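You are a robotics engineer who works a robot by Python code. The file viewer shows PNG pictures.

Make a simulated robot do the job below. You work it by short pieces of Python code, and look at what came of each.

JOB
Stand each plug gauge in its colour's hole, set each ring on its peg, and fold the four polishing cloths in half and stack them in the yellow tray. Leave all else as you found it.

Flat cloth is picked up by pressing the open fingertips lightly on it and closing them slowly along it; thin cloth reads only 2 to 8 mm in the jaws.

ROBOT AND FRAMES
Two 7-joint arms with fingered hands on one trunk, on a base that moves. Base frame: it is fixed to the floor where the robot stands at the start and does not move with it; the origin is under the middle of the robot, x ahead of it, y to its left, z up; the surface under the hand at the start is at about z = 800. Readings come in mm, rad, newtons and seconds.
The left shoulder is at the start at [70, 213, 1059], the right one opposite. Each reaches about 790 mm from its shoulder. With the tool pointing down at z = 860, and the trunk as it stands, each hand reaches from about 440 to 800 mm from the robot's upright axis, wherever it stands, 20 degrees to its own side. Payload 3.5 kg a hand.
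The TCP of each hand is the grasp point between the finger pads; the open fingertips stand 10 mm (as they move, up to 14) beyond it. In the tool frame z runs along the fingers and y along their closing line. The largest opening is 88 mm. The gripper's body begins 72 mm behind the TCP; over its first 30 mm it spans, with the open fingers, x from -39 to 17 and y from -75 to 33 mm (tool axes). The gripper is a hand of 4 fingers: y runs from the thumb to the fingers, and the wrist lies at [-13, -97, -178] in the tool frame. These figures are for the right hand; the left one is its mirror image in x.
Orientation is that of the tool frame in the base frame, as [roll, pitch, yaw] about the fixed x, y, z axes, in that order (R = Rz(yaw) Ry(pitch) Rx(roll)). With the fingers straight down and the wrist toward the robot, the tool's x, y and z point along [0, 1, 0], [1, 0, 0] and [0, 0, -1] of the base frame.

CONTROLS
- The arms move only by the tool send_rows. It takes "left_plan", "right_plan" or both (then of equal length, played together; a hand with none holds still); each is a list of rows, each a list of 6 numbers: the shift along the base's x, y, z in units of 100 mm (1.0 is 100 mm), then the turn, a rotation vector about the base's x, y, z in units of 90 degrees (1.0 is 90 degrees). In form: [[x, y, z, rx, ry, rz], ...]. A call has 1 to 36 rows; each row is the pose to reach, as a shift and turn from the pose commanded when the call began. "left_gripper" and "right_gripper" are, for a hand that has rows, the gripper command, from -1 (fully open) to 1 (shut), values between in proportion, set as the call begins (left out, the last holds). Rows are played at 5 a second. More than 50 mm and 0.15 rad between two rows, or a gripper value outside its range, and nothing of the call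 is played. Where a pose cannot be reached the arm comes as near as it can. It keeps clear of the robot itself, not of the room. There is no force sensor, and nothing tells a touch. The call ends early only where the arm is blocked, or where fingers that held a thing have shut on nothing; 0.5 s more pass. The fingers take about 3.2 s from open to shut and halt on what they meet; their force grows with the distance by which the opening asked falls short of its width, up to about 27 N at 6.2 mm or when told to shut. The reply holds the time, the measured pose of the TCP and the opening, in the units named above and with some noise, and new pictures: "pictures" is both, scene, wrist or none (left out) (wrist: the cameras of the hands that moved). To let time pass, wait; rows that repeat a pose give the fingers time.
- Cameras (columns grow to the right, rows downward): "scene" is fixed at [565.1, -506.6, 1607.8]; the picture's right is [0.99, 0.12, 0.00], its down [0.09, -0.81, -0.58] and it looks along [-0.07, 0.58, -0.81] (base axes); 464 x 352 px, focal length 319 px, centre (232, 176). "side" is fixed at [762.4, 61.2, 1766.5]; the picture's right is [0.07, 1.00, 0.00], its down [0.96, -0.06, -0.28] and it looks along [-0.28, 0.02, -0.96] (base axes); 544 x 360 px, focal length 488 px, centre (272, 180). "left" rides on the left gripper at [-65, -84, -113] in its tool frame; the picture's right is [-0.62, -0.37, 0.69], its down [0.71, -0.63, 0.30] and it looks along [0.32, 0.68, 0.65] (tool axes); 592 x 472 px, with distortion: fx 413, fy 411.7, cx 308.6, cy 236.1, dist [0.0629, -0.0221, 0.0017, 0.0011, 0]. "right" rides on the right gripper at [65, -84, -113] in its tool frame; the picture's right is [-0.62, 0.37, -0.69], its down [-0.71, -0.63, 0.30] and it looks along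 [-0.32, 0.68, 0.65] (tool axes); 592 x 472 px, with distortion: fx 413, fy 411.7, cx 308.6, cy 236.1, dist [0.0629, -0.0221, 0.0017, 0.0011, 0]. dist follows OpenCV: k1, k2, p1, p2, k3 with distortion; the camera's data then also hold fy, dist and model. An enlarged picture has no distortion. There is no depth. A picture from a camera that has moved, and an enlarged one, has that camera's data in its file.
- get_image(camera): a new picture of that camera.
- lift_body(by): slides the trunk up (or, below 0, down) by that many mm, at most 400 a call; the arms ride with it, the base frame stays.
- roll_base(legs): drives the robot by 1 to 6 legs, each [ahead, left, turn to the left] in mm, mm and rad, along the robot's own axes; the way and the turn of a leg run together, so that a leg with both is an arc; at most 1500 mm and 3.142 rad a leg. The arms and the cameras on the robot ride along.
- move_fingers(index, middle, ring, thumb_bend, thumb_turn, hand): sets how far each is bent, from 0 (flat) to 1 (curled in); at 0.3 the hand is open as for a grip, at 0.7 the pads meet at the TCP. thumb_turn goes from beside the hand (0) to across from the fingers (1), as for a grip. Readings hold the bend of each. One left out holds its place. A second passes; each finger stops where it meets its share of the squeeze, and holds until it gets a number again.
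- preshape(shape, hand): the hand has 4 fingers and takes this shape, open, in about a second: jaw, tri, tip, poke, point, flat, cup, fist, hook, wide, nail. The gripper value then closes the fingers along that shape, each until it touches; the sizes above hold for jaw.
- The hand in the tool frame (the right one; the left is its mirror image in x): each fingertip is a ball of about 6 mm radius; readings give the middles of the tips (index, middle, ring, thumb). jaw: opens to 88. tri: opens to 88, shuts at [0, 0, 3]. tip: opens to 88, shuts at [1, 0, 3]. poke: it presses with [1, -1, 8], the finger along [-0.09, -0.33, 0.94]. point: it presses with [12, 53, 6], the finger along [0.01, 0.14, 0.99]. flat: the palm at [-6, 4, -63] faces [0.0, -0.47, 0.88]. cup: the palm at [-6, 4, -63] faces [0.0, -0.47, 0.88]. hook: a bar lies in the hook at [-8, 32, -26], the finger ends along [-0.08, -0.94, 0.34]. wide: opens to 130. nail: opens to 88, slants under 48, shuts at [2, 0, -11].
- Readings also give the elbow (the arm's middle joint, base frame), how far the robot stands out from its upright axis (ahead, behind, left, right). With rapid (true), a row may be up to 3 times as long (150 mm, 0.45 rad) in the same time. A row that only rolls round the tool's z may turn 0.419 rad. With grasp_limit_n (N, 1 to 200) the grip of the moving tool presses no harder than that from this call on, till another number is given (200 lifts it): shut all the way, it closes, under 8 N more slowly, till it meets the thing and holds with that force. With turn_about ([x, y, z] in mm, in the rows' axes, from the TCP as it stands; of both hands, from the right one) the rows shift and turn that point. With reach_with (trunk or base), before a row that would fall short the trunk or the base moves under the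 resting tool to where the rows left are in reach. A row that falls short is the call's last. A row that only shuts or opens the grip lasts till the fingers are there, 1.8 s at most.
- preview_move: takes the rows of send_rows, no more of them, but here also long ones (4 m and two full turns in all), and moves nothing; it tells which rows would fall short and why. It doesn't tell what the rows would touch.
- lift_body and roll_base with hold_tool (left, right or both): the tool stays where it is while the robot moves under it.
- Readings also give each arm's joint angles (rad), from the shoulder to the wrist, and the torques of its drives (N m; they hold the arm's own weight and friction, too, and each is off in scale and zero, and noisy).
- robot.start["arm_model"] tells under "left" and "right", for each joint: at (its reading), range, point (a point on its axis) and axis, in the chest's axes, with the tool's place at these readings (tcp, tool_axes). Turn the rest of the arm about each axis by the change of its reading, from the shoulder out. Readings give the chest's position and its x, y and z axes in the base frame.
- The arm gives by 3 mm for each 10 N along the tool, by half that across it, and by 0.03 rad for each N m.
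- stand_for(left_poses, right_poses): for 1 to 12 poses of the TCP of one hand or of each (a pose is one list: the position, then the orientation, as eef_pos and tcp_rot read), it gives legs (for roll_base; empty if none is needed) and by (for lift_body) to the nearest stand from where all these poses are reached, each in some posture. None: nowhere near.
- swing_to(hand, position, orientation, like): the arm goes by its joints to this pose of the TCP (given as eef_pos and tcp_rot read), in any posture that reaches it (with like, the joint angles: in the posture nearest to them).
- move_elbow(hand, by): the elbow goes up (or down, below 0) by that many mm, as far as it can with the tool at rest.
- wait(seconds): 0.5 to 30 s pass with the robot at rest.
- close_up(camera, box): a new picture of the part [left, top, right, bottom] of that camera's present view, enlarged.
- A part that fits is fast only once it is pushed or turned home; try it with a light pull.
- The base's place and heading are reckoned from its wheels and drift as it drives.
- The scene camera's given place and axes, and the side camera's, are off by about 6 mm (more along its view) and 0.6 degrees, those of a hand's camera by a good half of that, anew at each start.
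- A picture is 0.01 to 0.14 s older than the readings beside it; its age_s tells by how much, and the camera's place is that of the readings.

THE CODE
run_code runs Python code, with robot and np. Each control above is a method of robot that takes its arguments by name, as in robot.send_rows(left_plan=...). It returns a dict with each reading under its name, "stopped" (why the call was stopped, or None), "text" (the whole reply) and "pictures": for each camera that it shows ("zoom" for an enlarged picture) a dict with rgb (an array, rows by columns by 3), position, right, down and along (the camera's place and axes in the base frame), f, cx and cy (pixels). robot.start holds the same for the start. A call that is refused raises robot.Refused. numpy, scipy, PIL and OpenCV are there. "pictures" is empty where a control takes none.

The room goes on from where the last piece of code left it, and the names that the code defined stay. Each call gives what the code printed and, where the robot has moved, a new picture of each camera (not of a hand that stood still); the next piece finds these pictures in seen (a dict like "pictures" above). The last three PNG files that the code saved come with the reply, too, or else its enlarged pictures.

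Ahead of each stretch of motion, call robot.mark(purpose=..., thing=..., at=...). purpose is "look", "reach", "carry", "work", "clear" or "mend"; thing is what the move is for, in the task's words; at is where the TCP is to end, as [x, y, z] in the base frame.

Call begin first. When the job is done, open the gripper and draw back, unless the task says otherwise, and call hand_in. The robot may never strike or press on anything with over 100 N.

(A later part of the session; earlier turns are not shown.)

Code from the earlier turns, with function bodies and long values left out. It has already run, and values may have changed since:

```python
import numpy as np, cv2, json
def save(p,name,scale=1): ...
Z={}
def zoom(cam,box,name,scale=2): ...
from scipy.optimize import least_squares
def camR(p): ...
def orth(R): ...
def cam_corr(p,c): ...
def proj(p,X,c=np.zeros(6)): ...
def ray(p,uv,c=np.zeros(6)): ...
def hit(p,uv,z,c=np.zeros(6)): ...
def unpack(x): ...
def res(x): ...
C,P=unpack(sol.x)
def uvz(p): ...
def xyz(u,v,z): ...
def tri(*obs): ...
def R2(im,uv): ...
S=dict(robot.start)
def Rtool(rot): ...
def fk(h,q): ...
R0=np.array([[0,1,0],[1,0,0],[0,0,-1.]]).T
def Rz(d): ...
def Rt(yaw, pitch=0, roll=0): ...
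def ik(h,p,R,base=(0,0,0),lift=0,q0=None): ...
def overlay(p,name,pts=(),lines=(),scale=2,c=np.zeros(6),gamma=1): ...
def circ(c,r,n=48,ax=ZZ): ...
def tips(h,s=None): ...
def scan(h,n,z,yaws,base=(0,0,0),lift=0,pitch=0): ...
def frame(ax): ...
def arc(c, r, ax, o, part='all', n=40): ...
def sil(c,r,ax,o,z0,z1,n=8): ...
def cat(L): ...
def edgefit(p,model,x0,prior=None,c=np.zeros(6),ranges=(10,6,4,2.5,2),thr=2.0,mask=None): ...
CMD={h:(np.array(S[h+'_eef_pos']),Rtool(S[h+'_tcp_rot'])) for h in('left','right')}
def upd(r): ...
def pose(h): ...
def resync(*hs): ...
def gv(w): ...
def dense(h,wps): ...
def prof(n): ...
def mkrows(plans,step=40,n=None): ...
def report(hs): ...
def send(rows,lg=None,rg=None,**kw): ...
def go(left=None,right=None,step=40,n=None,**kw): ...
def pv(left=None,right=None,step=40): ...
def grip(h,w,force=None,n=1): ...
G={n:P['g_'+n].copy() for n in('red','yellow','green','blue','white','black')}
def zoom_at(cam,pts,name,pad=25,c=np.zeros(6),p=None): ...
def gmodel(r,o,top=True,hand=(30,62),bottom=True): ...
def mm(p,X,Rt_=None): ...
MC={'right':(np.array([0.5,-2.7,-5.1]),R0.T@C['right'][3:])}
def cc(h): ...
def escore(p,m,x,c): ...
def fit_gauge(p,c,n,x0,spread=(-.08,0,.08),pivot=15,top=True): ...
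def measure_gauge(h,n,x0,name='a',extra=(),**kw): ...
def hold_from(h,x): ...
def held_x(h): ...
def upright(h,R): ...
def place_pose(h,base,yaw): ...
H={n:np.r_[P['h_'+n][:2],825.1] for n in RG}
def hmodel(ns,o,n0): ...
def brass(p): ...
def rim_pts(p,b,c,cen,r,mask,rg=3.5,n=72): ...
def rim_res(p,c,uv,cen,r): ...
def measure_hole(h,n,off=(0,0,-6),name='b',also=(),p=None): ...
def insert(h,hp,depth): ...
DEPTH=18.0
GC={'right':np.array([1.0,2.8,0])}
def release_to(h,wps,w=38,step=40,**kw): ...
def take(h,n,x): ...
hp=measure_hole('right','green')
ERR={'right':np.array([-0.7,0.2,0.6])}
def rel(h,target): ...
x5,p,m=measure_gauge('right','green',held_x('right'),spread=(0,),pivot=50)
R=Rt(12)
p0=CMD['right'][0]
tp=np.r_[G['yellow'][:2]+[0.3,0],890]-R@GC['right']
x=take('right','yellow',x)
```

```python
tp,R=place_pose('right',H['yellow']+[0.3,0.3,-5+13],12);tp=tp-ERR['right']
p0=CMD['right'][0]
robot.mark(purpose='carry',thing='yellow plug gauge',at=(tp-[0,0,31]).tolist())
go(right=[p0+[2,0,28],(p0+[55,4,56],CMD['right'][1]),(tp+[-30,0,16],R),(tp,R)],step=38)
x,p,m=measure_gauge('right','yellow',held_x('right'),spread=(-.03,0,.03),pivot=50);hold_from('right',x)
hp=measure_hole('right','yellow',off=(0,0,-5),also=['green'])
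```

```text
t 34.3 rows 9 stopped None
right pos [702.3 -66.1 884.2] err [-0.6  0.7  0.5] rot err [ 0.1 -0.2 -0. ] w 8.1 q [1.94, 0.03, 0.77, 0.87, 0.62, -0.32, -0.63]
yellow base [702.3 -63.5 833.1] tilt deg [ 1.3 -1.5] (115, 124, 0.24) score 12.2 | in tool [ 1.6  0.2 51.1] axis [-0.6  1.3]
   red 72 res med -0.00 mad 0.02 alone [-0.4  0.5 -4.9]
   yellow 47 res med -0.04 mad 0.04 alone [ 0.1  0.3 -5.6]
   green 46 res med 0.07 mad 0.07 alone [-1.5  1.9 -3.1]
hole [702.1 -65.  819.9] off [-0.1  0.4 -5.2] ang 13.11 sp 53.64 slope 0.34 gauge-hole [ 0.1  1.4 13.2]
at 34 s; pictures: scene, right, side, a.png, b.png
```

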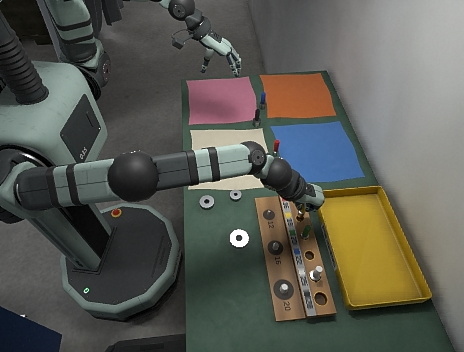

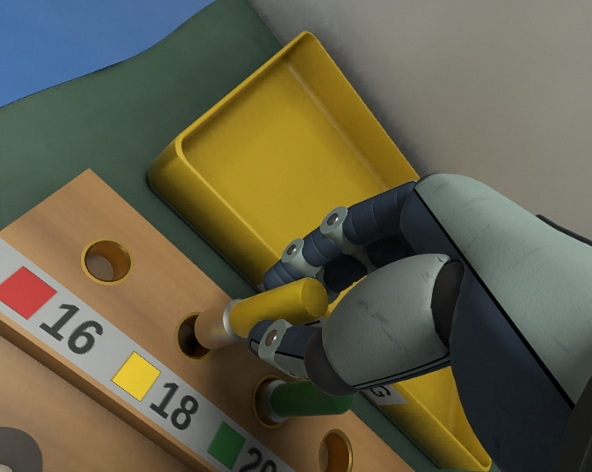

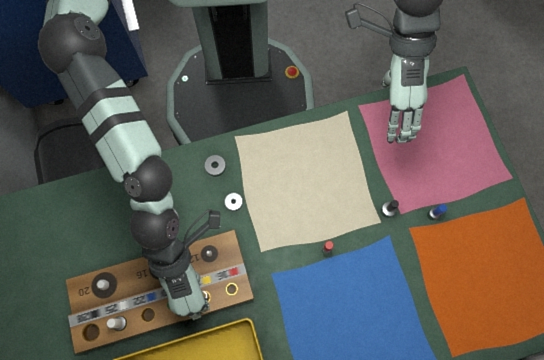

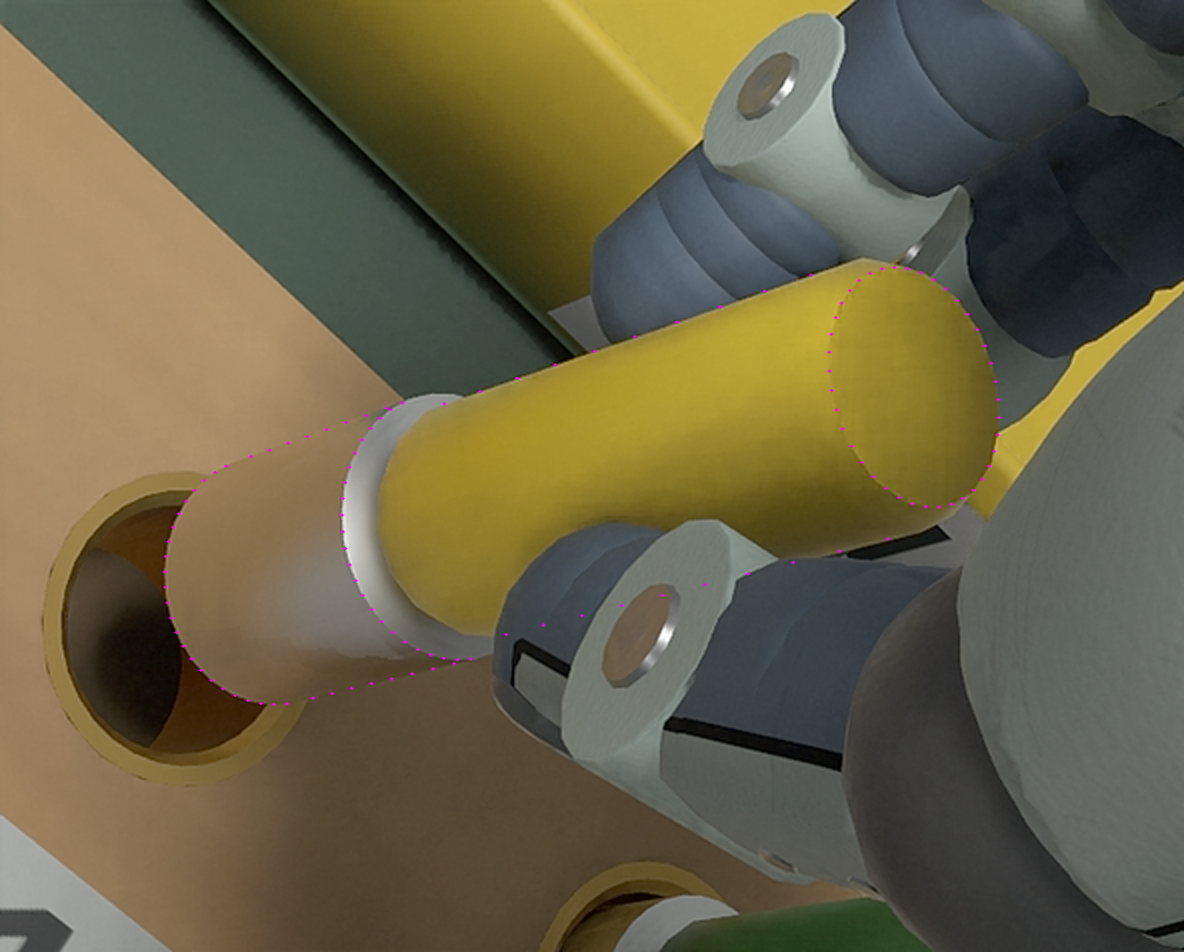

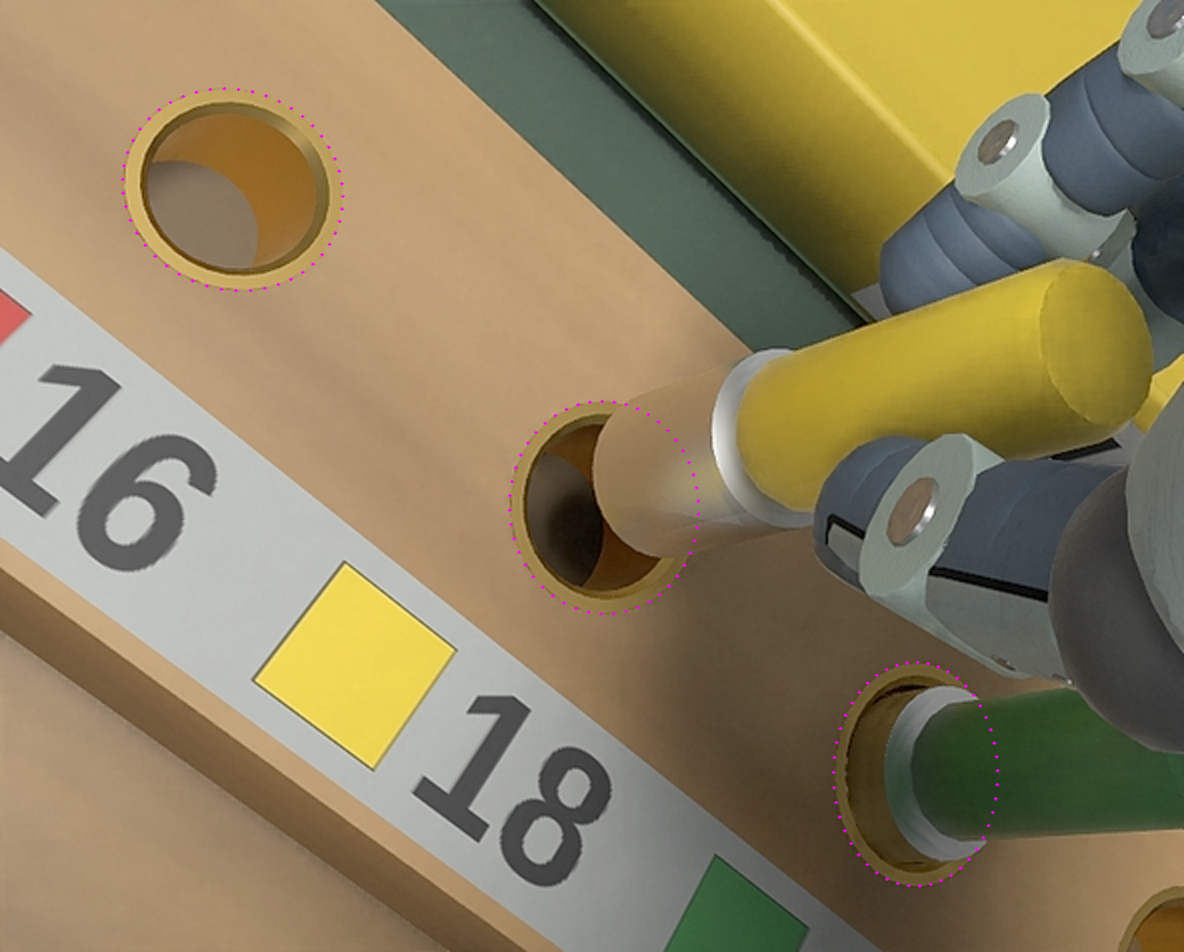

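```python
insert('right',hp,DEPTH)
x5,p,m=measure_gauge('right','yellow',held_x('right'),spread=(0,),pivot=50);print('gauge-hole',x5[:3]-hp)
for base in [(60,-40,-20),(90,-50,-15),(100,-45,-20),(80,-45,-25),(60,-40,-30),(120,-40,-10)]:
    print(base,'uv',uvz(np.array([*base[:2],0])))
    for n in ['g_red','g_black','g_blue']: print('   L',n,scan('left',n,848,(-45,-30,-15,0,15),base))
    for n in ['h_red','h_blue','h_black']: print('   L',n,scan('left',n,900,(-60,-45,-30,-15,0),base),'|',scan('left',n,850,(-60,-45,-30,-15,0),base))
```

```text
t 36.3 rows 7 stopped None
right pos [701.6 -65.8 852.9] err [-0.2  0.8  0.4] rot err [ 0.2 -0.  -0. ] w 7.8 q [1.9, 0.03, 0.75, 0.9, 0.6, -0.23, -0.62]
yellow base [702.5 -65.1 801.8] tilt deg [0.2 0.8] (93, 124, 0.27) score 9.9 | in tool [ 1.   0.  51.1] axis [0.2 1.4]
gauge-hole [  0.4  -0.1 -18.1]
(60, -40, -20) uv [ 49.6 -52.4   0. ]
   L g_red -45:0 -30:0 -15:0 0:0 15:0
   L g_black -45:0 -30:0 -15:0 0:0 15:0
   L g_blue -45:0 -30:0 -15:0 0:0 15:0
   L h_red -60:0 -45:0 -30:0 -15:0 0:0 | -60:0 -45:0 -30:0 -15:0 0:0
   L h_blue -60:0 -45:0 -30:0 -15:0 0:0 | -60:0 -45:0 -30:0 -15:0 0:0
   L h_black -60:9 -45:1 -30:0 -15:1 0:23 | -60:10 -45:1 -30:0 -15:1 0:23
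(90, -50, -15) uv [ 76.6 -68.8   0. ]
   L g_red -45:0 -30:0 -15:0 0:0 15:0
   L g_black -45:0 -30:0 -15:0 0:0 15:0
   L g_blue -45:0 -30:0 -15:0 0:0 15:0
   L h_red -60:0 -45:0 -30:0 -15:0 0:0 | -60:0 -45:0 -30:0 -15:0 0:0
   L h_blue -60:0 -45:0 -30:0 -15:0 0:0 | -60:0 -45:0 -30:0 -15:0 0:0
   L h_black -60:1 -45:0 -30:0 -15:11 0:28 | -60:2 -45:0 -30:0 -15:11 0:27
(100, -45, -20) uv [ 87.5 -66.2   0. ]
   L g_red -45:0 -30:0 -15:0 0:0 15:0
   L g_black -45:0 -30:0 -15:0 0:0 15:0
   L g_blue -45:0 -30:0 -15:0 0:0 15:0
   L h_red -60:0 -45:0 -30:0 -15:0 0:0 | -60:0 -45:0 -30:0 -15:0 0:0
   L h_blue -60:0 -45:0 -30:0 -15:0 0:0 | -60:0 -45:0 -30:0 -15:0 0:0
   L h_black -60:0 -45:0 -30:0 -15:0 0:10 | -60:0 -45:0 -30:0 -15:0 0:9
(80, -45, -25) uv [ 68.  -61.7   0. ]
   L g_red -45:0 -30:0 -15:0 0:0 15:0
   L g_black -45:0 -30:0 -15:0 0:0 15:0
   L g_blue -45:0 -30:0 -15:0 0:0 15:0
   L h_red -60:0 -45:0 -30:0 -15:0 0:0 | -60:0 -45:0 -30:0 -15:0 0:0
   L h_blue -60:0 -45:0 -30:0 -15:0 0:0 | -60:0 -45:0 -30:0 -15:0 0:0
   L h_black -60:0 -45:0 -30:0 -15:0 0:0 | -60:0 -45:0 -30:0 -15:0 0:0
(60, -40, -30) uv [ 49.6 -52.4   0. ]
   L g_red -45:0 -30:0 -15:0 0:0 15:0
   L g_black -45:0 -30:0 -15:0 0:0 15:0
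   L g_blue -45:0 -30:0 -15:0 0:0 15:0
   L h_red -60:0 -45:0 -30:0 -15:0 0:0 | -60:0 -45:0 -30:0 -15:0 0:0
   L h_blue -60:0 -45:0 -30:0 -15:0 0:0 | -60:0 -45:0 -30:0 -15:0 0:0
   L h_black -60:0 -45:0 -30:0 -15:0 0:0 | -60:0 -45:0 -30:0 -15:0 0:0
(120, -40, -10) uv [108.1 -65.7   0. ]
   L g_red -45:0 -30:0 -15:0 0:0 15:0
   L g_black -45:0 -30:0 -15:0 0:0 15:0
   L g_blue -45:0 -30:0 -15:0 0:0 15:0
   L h_red -60:0 -45:0 -30:0 -15:0 0:0 | -60:0 -45:0 -30:0 -15:0 0:0
   L h_blue -60:0 -45:0 -30:0 -15:0 0:0 | -60:0 -45:0 -30:0 -15:0 0:0
   L h_black -60:3 -45:4 -30:12 -15:24 0:19 | -60:3 -45:4 -30:11 -15:5 0:16
at 36 s; pictures: scene, right, side, a.png
```

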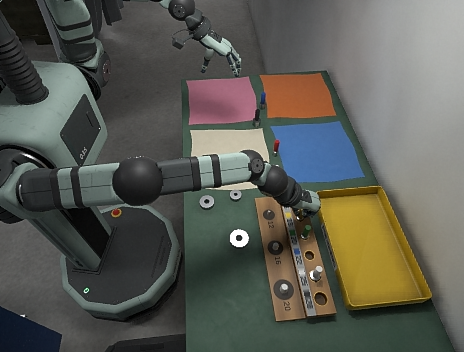

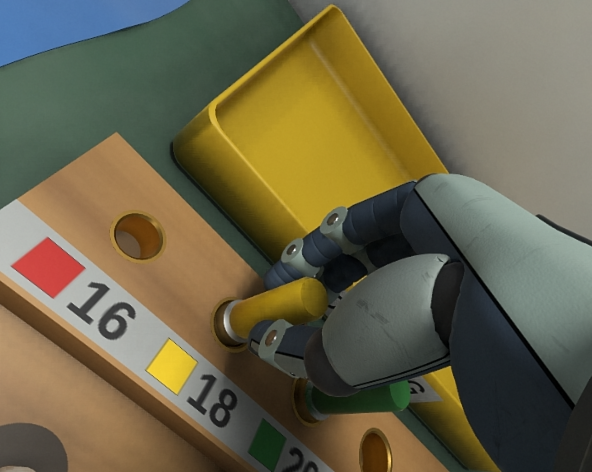

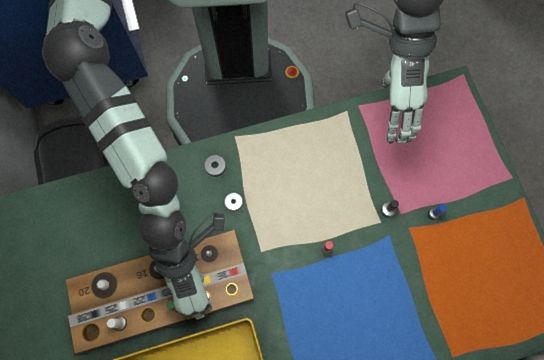

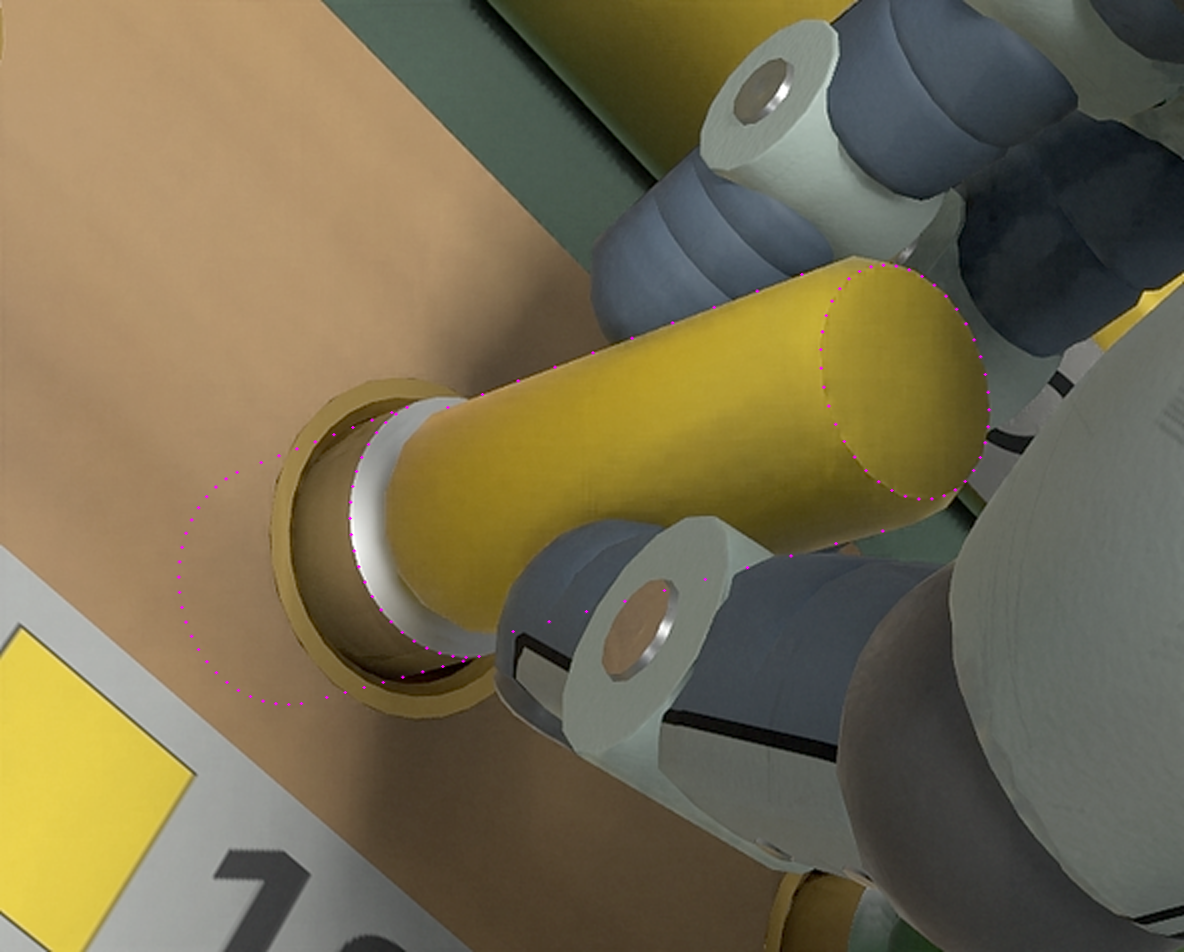

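```python
robot.mark(purpose='clear',thing='yellow plug gauge',at=[510,-220,930])
grip('right',38)
Rl=Rt(-18);tl=np.r_[G['red'][:2],895]-Rl@np.array([0,1.5,0])
robot.mark(purpose='reach',thing='red plug gauge',at=[*tl[:2],850])
upd(robot.preshape(shape='tri',hand='left'))
p0=CMD['right'][0]
go(right=[(p0+[0,0,32],CMD['right'][1]),(p0+[-25,-10,60],CMD['right'][1]),(np.array([510,-220,930.]),Rt(5))],left=[(tl+[-25,12,35],Rl),(tl,Rl)],lg=38,step=36)
MC['left']=(np.array([2.0,4.0,2.0]),R0.T@C['left'][3:])
x,p,m=measure_gauge('left','red',np.r_[G['red'][:2],798,0,0],spread=(0,),extra=tips('left')[[0,1,3]])
T=tips('left')[[0,1,3]];c=cc('left');overlay(p,'a',T,lines=[m(x)[0]]+[circ(t,6,40,t-p['position']) for t in T],gamma=0.7,c=c)
for cam,nm in(('scene','b'),('side','c')):
    q=zoom_at(cam,[*T,G['red'],G['red']-[0,0,67]],nm,18,c=C[cam]);overlay(q,nm,T,[circ(t,6,40,t-q['position']) for t in T]+[circ(G['red'],7)],gamma=0.6,c=C[cam])
```

```text
t 38.5 rows 1 stopped None
right pos [701.1 -66.7 852.9] err [-0.7 -0.1  0.4] rot err [ 0.2 -0.  -0. ] w 36.5 q [1.9, 0.03, 0.75, 0.91, 0.59, -0.23, -0.62]
[[8.2, 24.9, 3.7], [-8.8, 25.1, 2.8], [-20.6, -5.8, -47.4], [-0.4, -25.5, 2.5]] [0.53, 0.53, 0.95, 0.53, 1.0]
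t 42.7 rows 11 stopped None
left pos [624.1 174.3 896.1] err [-0.6 -0.1  1.1] rot err [-0.1  0.1  0.2] w 37.7 q [2.32, -0.2, -0.36, 1.51, -0.58, -0.14, 0.0]
right pos [ 508.8 -220.5  930.7] err [-1.2 -0.5  0.7] rot err [ 0.3 -0.3  0.2] w 36.5 q [2.51, 0.77, 0.74, 2.06, 0.86, 0.07, -0.47]
code12:11: RuntimeWarning: invalid value encountered in arccos
  a,b,ax=frame(ax);d=o-c;t0=np.arctan2(d@b,d@a);dt=np.arccos(r/np.hypot(d@a,d@b));X=[]
red base [626.3 168.6 797.2] tilt deg [0.3 0.4] (121, 124, 0.22) score 13.2 | in tool [-4.5  3.9 98.9] axis [0.3 0.1]
at 43 s; pictures: scene, right, left, side, a.png, b.png, c.png
```

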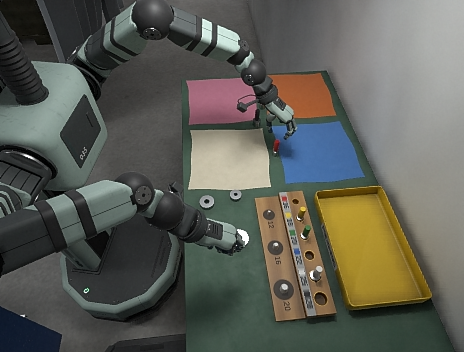

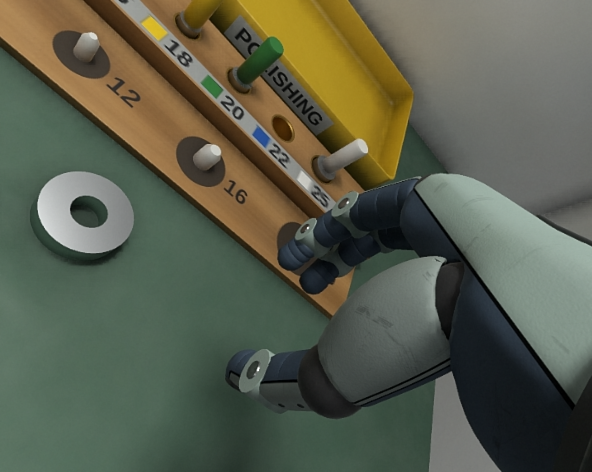

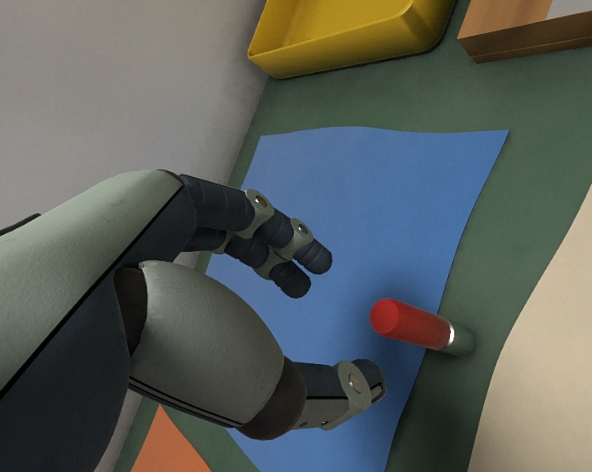

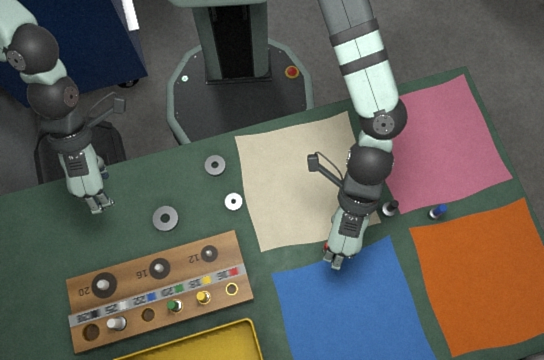

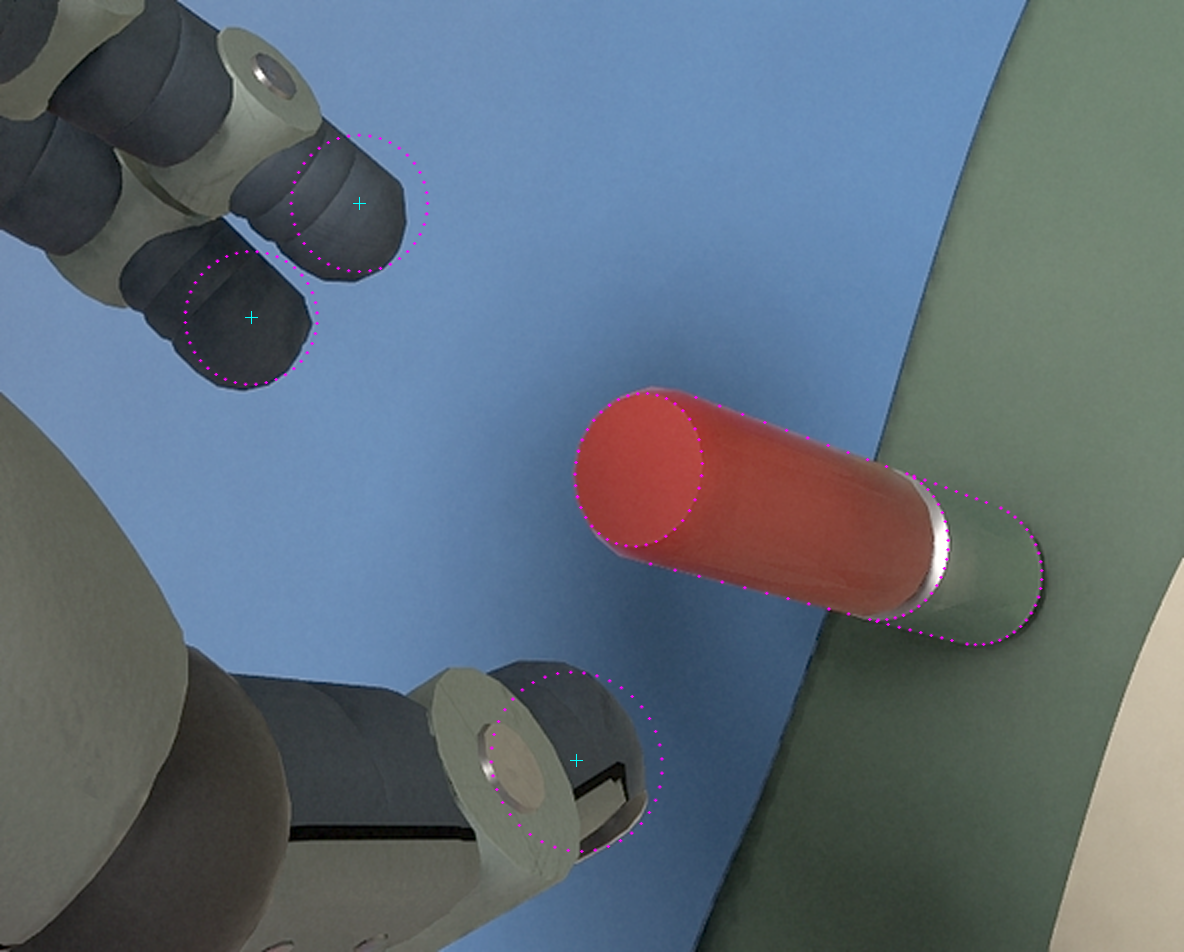

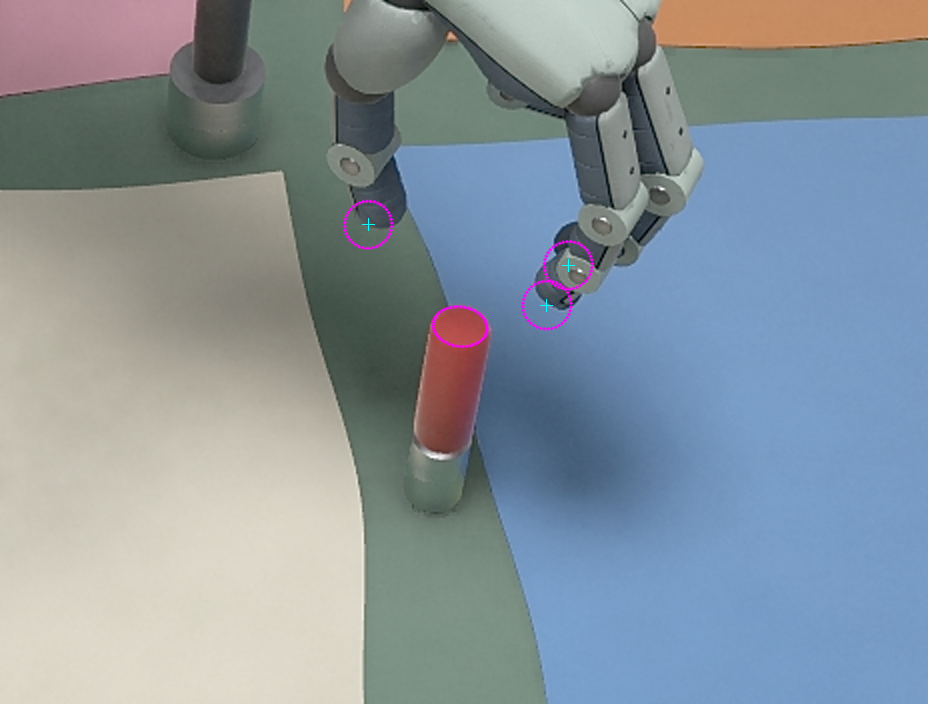

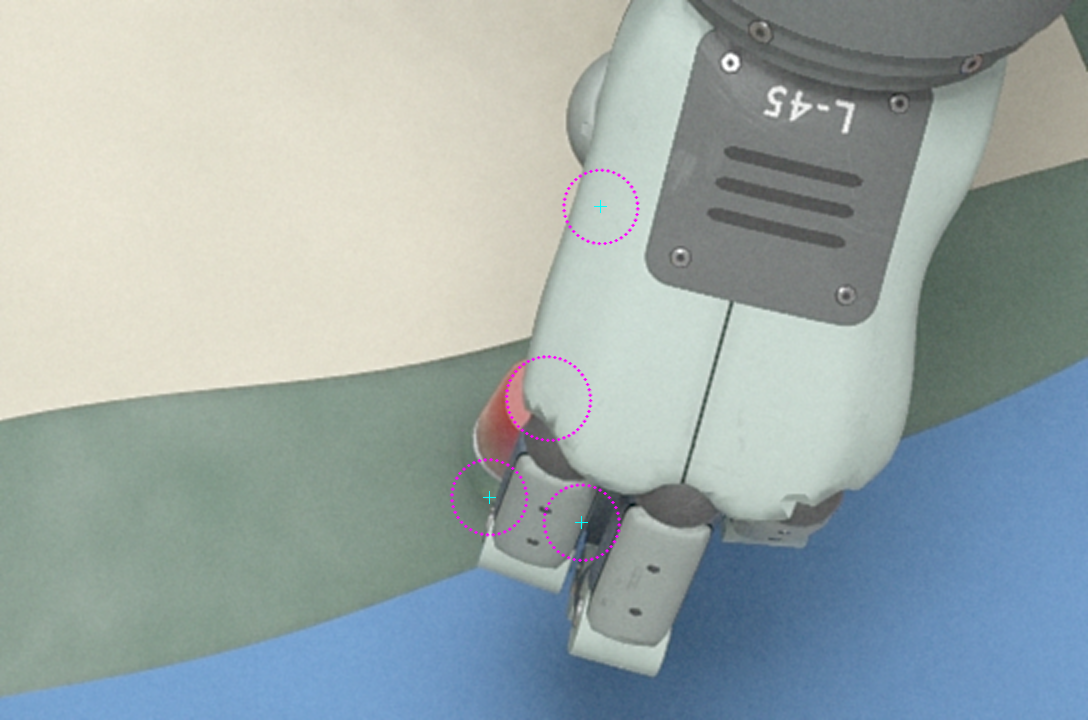

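```python
pr=zoom('right',[200,150,592,465],'mr');pl=zoom('left',[0,150,400,465],'ml')
for n in('mr','ml'): save((Z[n]['rgb']/255.)**0.55*255,n+'.png',2)
print(S['left_fingertips'],S['right_fingertips'],S['left_bend'],S['right_bend'])
```

```text
mr 632.9 167.3 131.7 (476, 592, 3)
ml 624.0 454.6 133.3 (476, 592, 3)
[[-7.7, 24.8, 2.9], [7.6, 25.2, 2.9], [20.3, -5.6, -46.1], [0.1, -26.2, 3.7]] [[8.2, 24.9, 3.7], [-8.8, 25.1, 2.8], [-20.6, -5.8, -47.4], [-0.4, -25.5, 2.5]] [0.53, 0.53, 0.95, 0.53, 1.0] [0.53, 0.53, 0.95, 0.53, 1.0]
at 43 s; pictures: mr.png, ml.png
```

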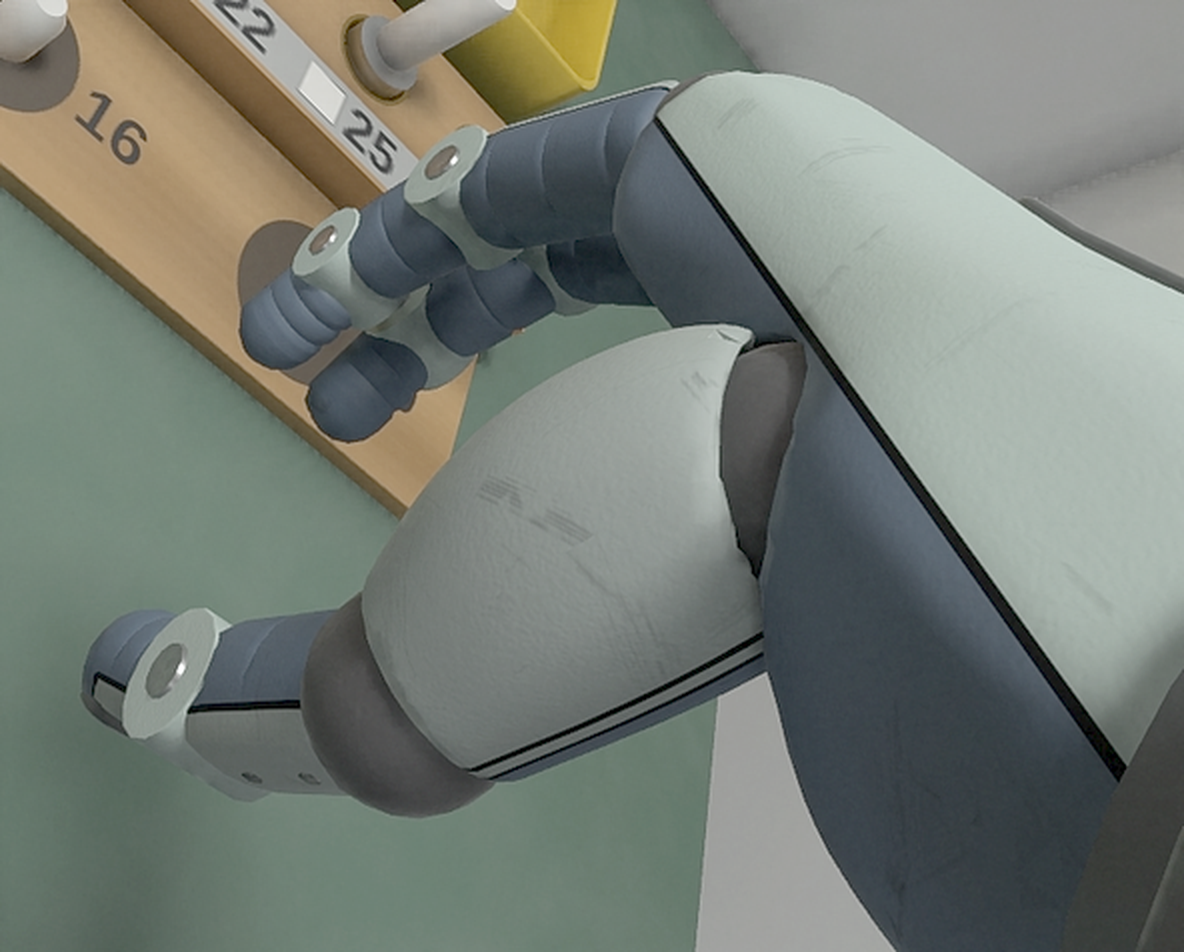

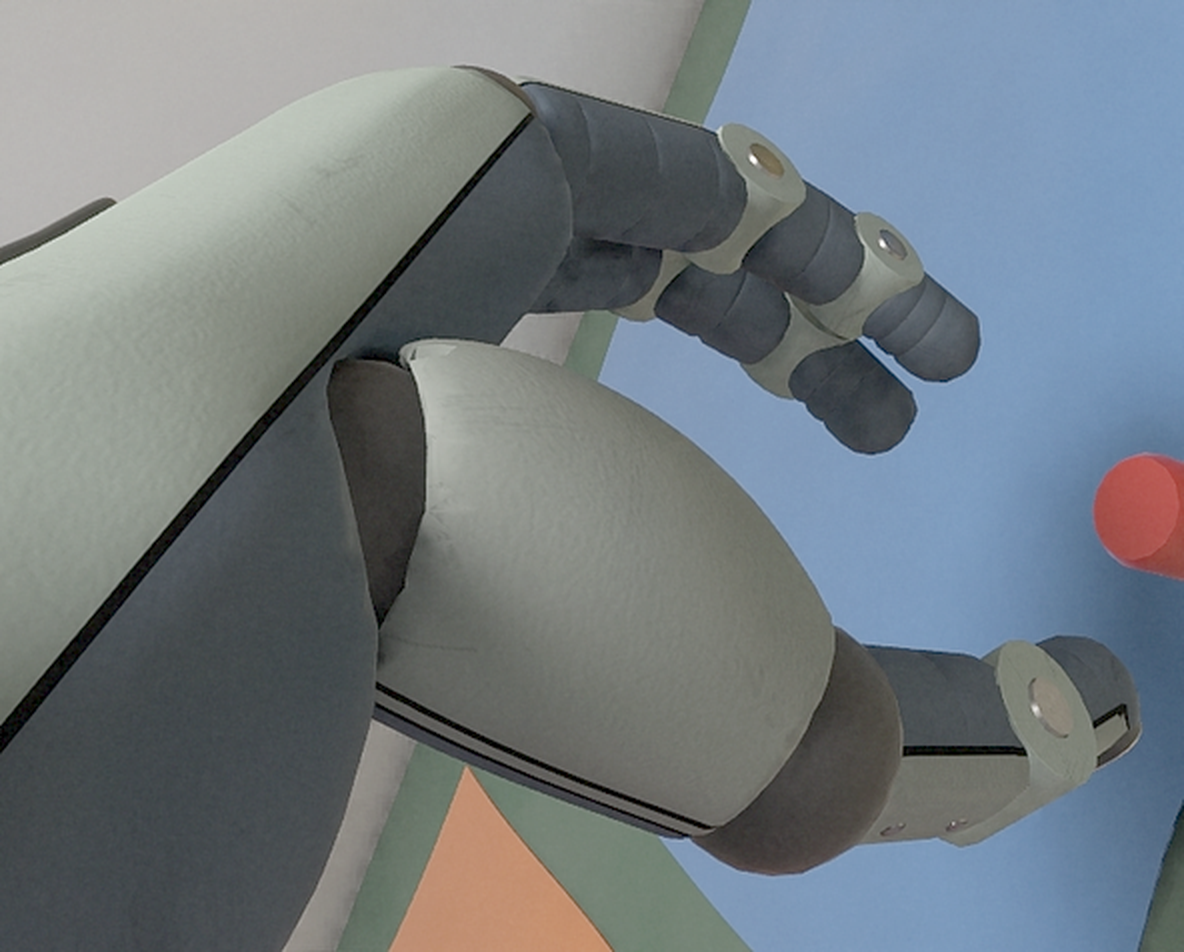

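```python
F=[((442,160),(764,159),16),((323,239),(891,243),14),((165,671),(1051,706),7),((252,778),(956,826),0),((309,779),(893,829),0),((657,119),(531,116),19),((470,771),(713,828),3),((191,709),(1026,751),6),((802,344),(334,362),14),((281,327),(940,340),7.5),((348,400),(874,412),-7.5)]
posr,Rr=pose('right');posl,Rl_=pose('left');Xt=[]
for a,b,xx in F:
    o,d=ray(Z['mr'],np.array(a)/2,cc('right'));o=Rr.T@(o-posr);d=Rr.T@d;X=o+d*(xx-o[0])/d[0];Xt.append(X*[-1,1,1])
Xt=np.array(Xt);print(Xt)
r0=R0.T@C['left'][3:]
f=lambda y:np.r_[(proj(Z['ml'],posl+Xt@Rl_.T,np.r_[Rl_@y[:3],Rl_@y[3:]])-np.array([k[1] for k in F])/2).ravel()/1.2,(y[3:]-r0)/0.003]
so=least_squares(f,np.r_[0,0,0,r0]);print(so.x[:3],np.degrees(so.x[3:]).round(2).tolist(),so.fun)
MC['left']=(so.x[:3],so.x[3:])
GC['left']=np.array([-0.6,1.8,0]);ERR['left']=np.array([-0.6,0,0.7])
x,p,m=measure_gauge('left','red',x,spread=(0,),extra=tips('left')[[0,1,3]])
T=tips('left')[[0,1,3]];c=cc('left');overlay(p,'a',T,lines=[m(x)[0]]+[circ(t,6,40,t-p['position']) for t in T],gamma=0.7,c=c)
e=np.r_[G['red'][:2],800]-x[:3];print('true-told',e)
q=Z['b'];overlay(q,'b',T+e,[circ(t+e,6,40,t-q['position']) for t in T]+[circ(G['red'],7)],gamma=0.6,c=C['scene'])
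```

```text
[[-16.   34.4 -27.8]
 [-14.   32.2  -5.6]
 [ -7.  -32.3 -11.9]
 [ -0.  -39.9 -23.2]
 [ -0.  -40.4 -31. ]
 [-19.   13.6 -65.7]
 [ -3.  -42.5 -52.5]
 [ -6.  -36.5 -18. ]
 [-14.  -18.5 -81.5]
 [ -7.5  25.5   5.1]
 [  7.5  25.6   5.1]]
[0.5 3.7 2.9] [0.1, -0.02, 0.06] [ 2.   1.1  2.   0.7  0.9  0.2  0.5 -0.4  0.3 -0.1 -2.5  0.  -1.8  0.8 -0.9 -0.6  1.3 -0.3  0.1 -1.4 -1.3  0.1  1.  -0.5  0.6]
red base [624.9 166.9 796.1] tilt deg [0.4 0.4] (122, 124, 0.24) score 13.2 | in tool [ -6.6   3.  100. ] axis [0.4 0.3]
true-told [1.2 7.  3.9]
at 43 s; pictures: a.png, b.png
```

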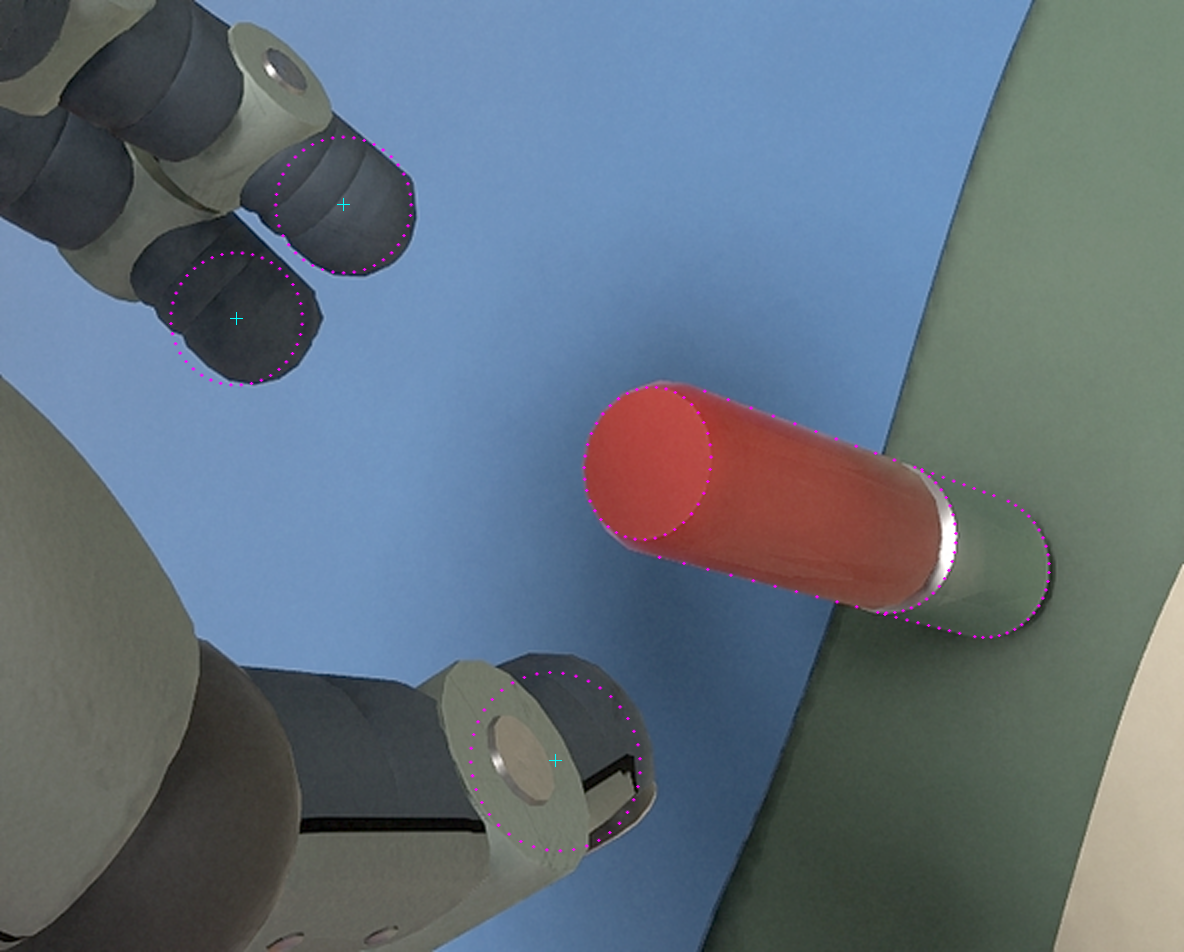

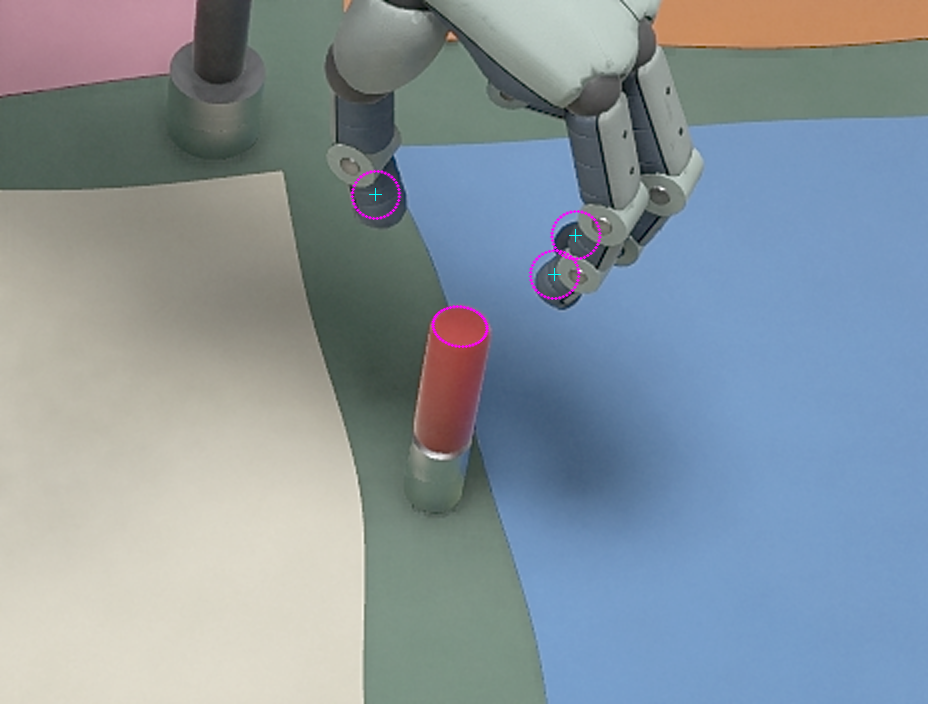

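```python
def take(h,n,x):
    R=pose(h)[1];tgt=x[:3]+np.r_[x[3:],1]*51.5-R@GC[h]
    t=rel(h,tgt)
    go(**{h:[np.r_[t[:2],t[2]+27],t]},step=18)
    grip(h,0,force=7.5)
    x,p,m=measure_gauge(h,n,x,spread=(-.06,0,.06));hold_from(h,x);return x
GC['left']=np.array([-0.6,1.5,0])
x=take('left','red',x)
```

```text
t 44.2 rows 6 stopped None
left pos [623.6 168.6 847.6] err [-1.   0.2  0.9] rot err [-0.2  0.2  0.2] w 37.7 q [2.22, -0.21, -0.34, 1.51, -0.53, -0.04, -0.01]
t 46.3 rows 1 stopped None
left pos [623.8 168.6 847.8] err [-0.8  0.2  1.1] rot err [-0.2  0.   0.2] w 10.0 q [2.22, -0.21, -0.34, 1.51, -0.53, -0.04, -0.01]
[[-6.6, 11.7, 2.6], [6.9, 9.7, 2.9], [21.2, -5.3, -49.6], [0.5, -10.4, 1.6]] [0.64, 0.67, 0.98, 0.66, 1.0]
red base [624.6 166.  796.4] tilt deg [2.  0.4] (112, 124, 0.21) score 12.1 | in tool [-2.   1.5 51.4] axis [0.8 1.8]
at 46 s; pictures: scene, left, side, a.png
```

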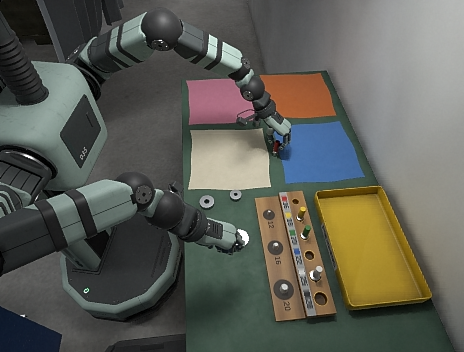

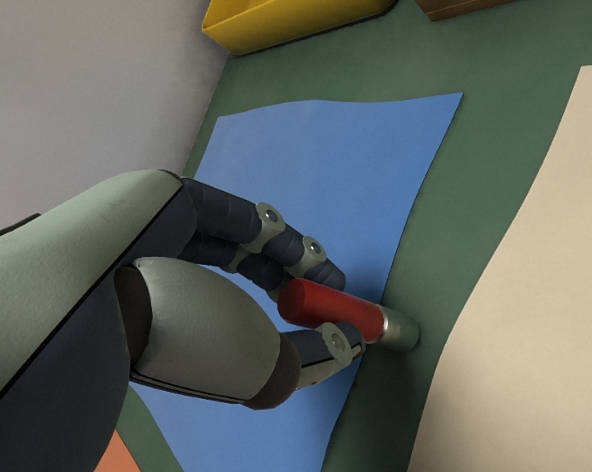

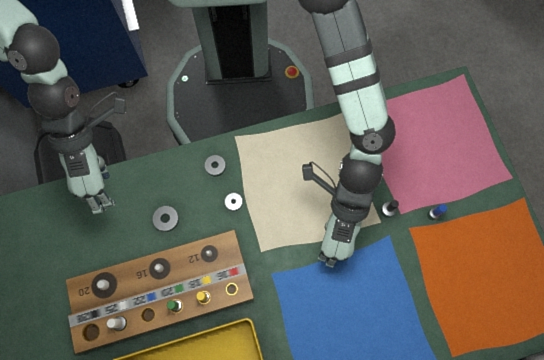

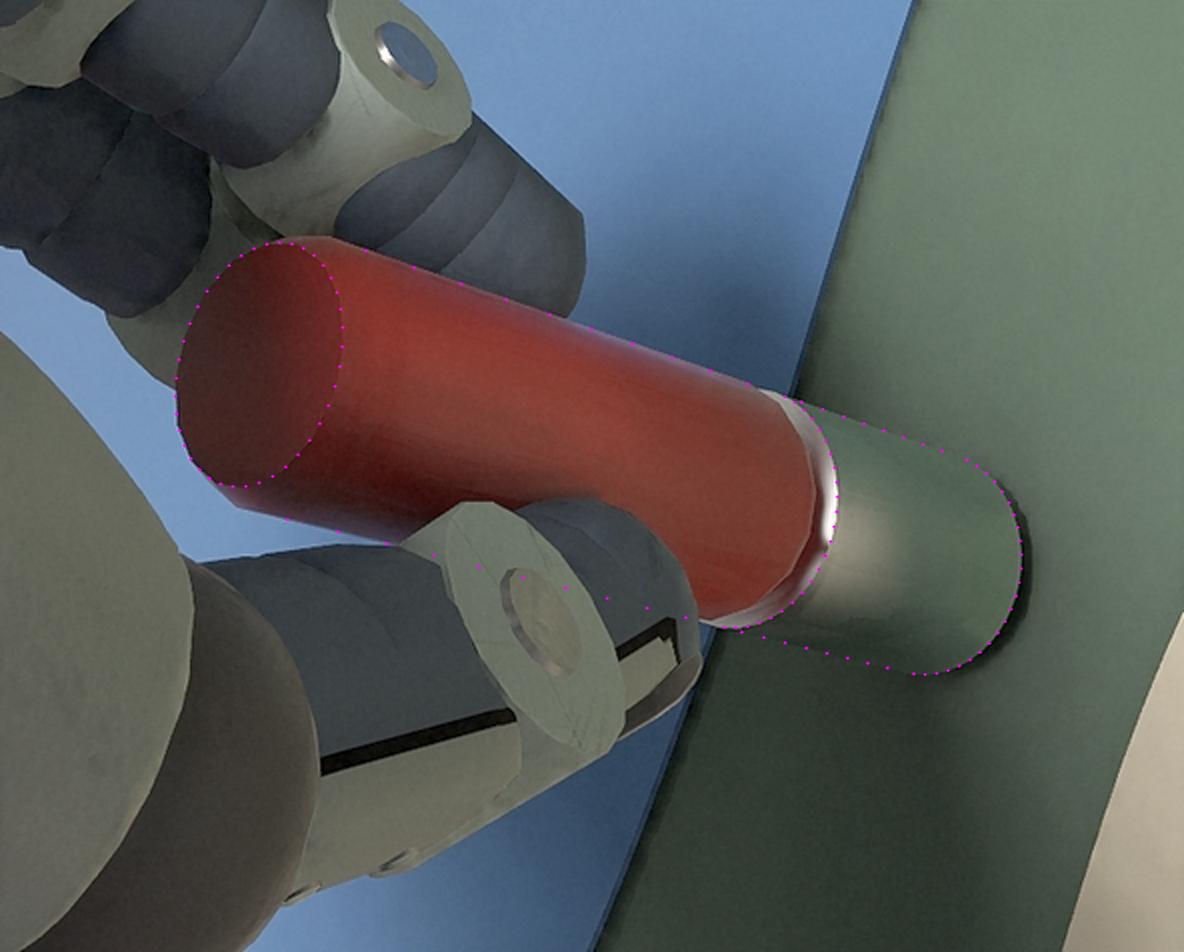

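```python
OFFL=np.array([-2,-7,-4.])
tp,R=place_pose('left',H['red']+OFFL+[0,0,14],-22);tp=tp-ERR['left']
p0=CMD['left'][0]
W=[p0+[1,-2,28],(p0+[18,-50,52],CMD['left'][1]),(tp+[-10,28,12],R),(tp,R)]
pv(left=W+[tp-[0,0,32]])
robot.mark(purpose='carry',thing='red plug gauge',at=(tp-[0,0,32]).tolist())
go(left=W,step=36)
x,p,m=measure_gauge('left','red',held_x('left'),spread=(-.03,0,.03),pivot=50);hold_from('left',x)
hp=measure_hole('left','red',off=OFFL,also=['yellow'])
```

```text
every row is in reach
left fingertips at the last pose, as now bent (base frame): [[694.0, -29.0, 852.0], [698.0, -15.0, 852.0], [687.0, 4.0, 904.0], [675.0, -14.0, 852.0]]
t 49.2 rows 9 stopped None
left pos [686.  -17.8 886.6] err [-0.5 -0.   0.8] rot err [-0.2 -0.   0.2] w 9.8 q [2.07, -0.34, 0.04, 0.94, -0.14, -0.42, 0.08]
red base [688.5 -19.9 835.1] tilt deg [-0.1 -0.1] (115, 124, 0.24) score 12.2 | in tool [-1.6  1.3 51.5] axis [0.5 1.8]
   red 53 res med -0.00 mad 0.02 alone [-5.8 -8.7 -1.3]
   yellow 45 res med -0.01 mad 0.04 alone [-5.  -8.5 -3.2]
hole [684.6 -21.9 823.7] off [-5.7 -8.7 -1.4] ang 13.68 sp 53.48 slope 1.84 gauge-hole [ 3.9  2.1 11.4]
at 49 s; pictures: scene, left, side, a.png, b.png
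```

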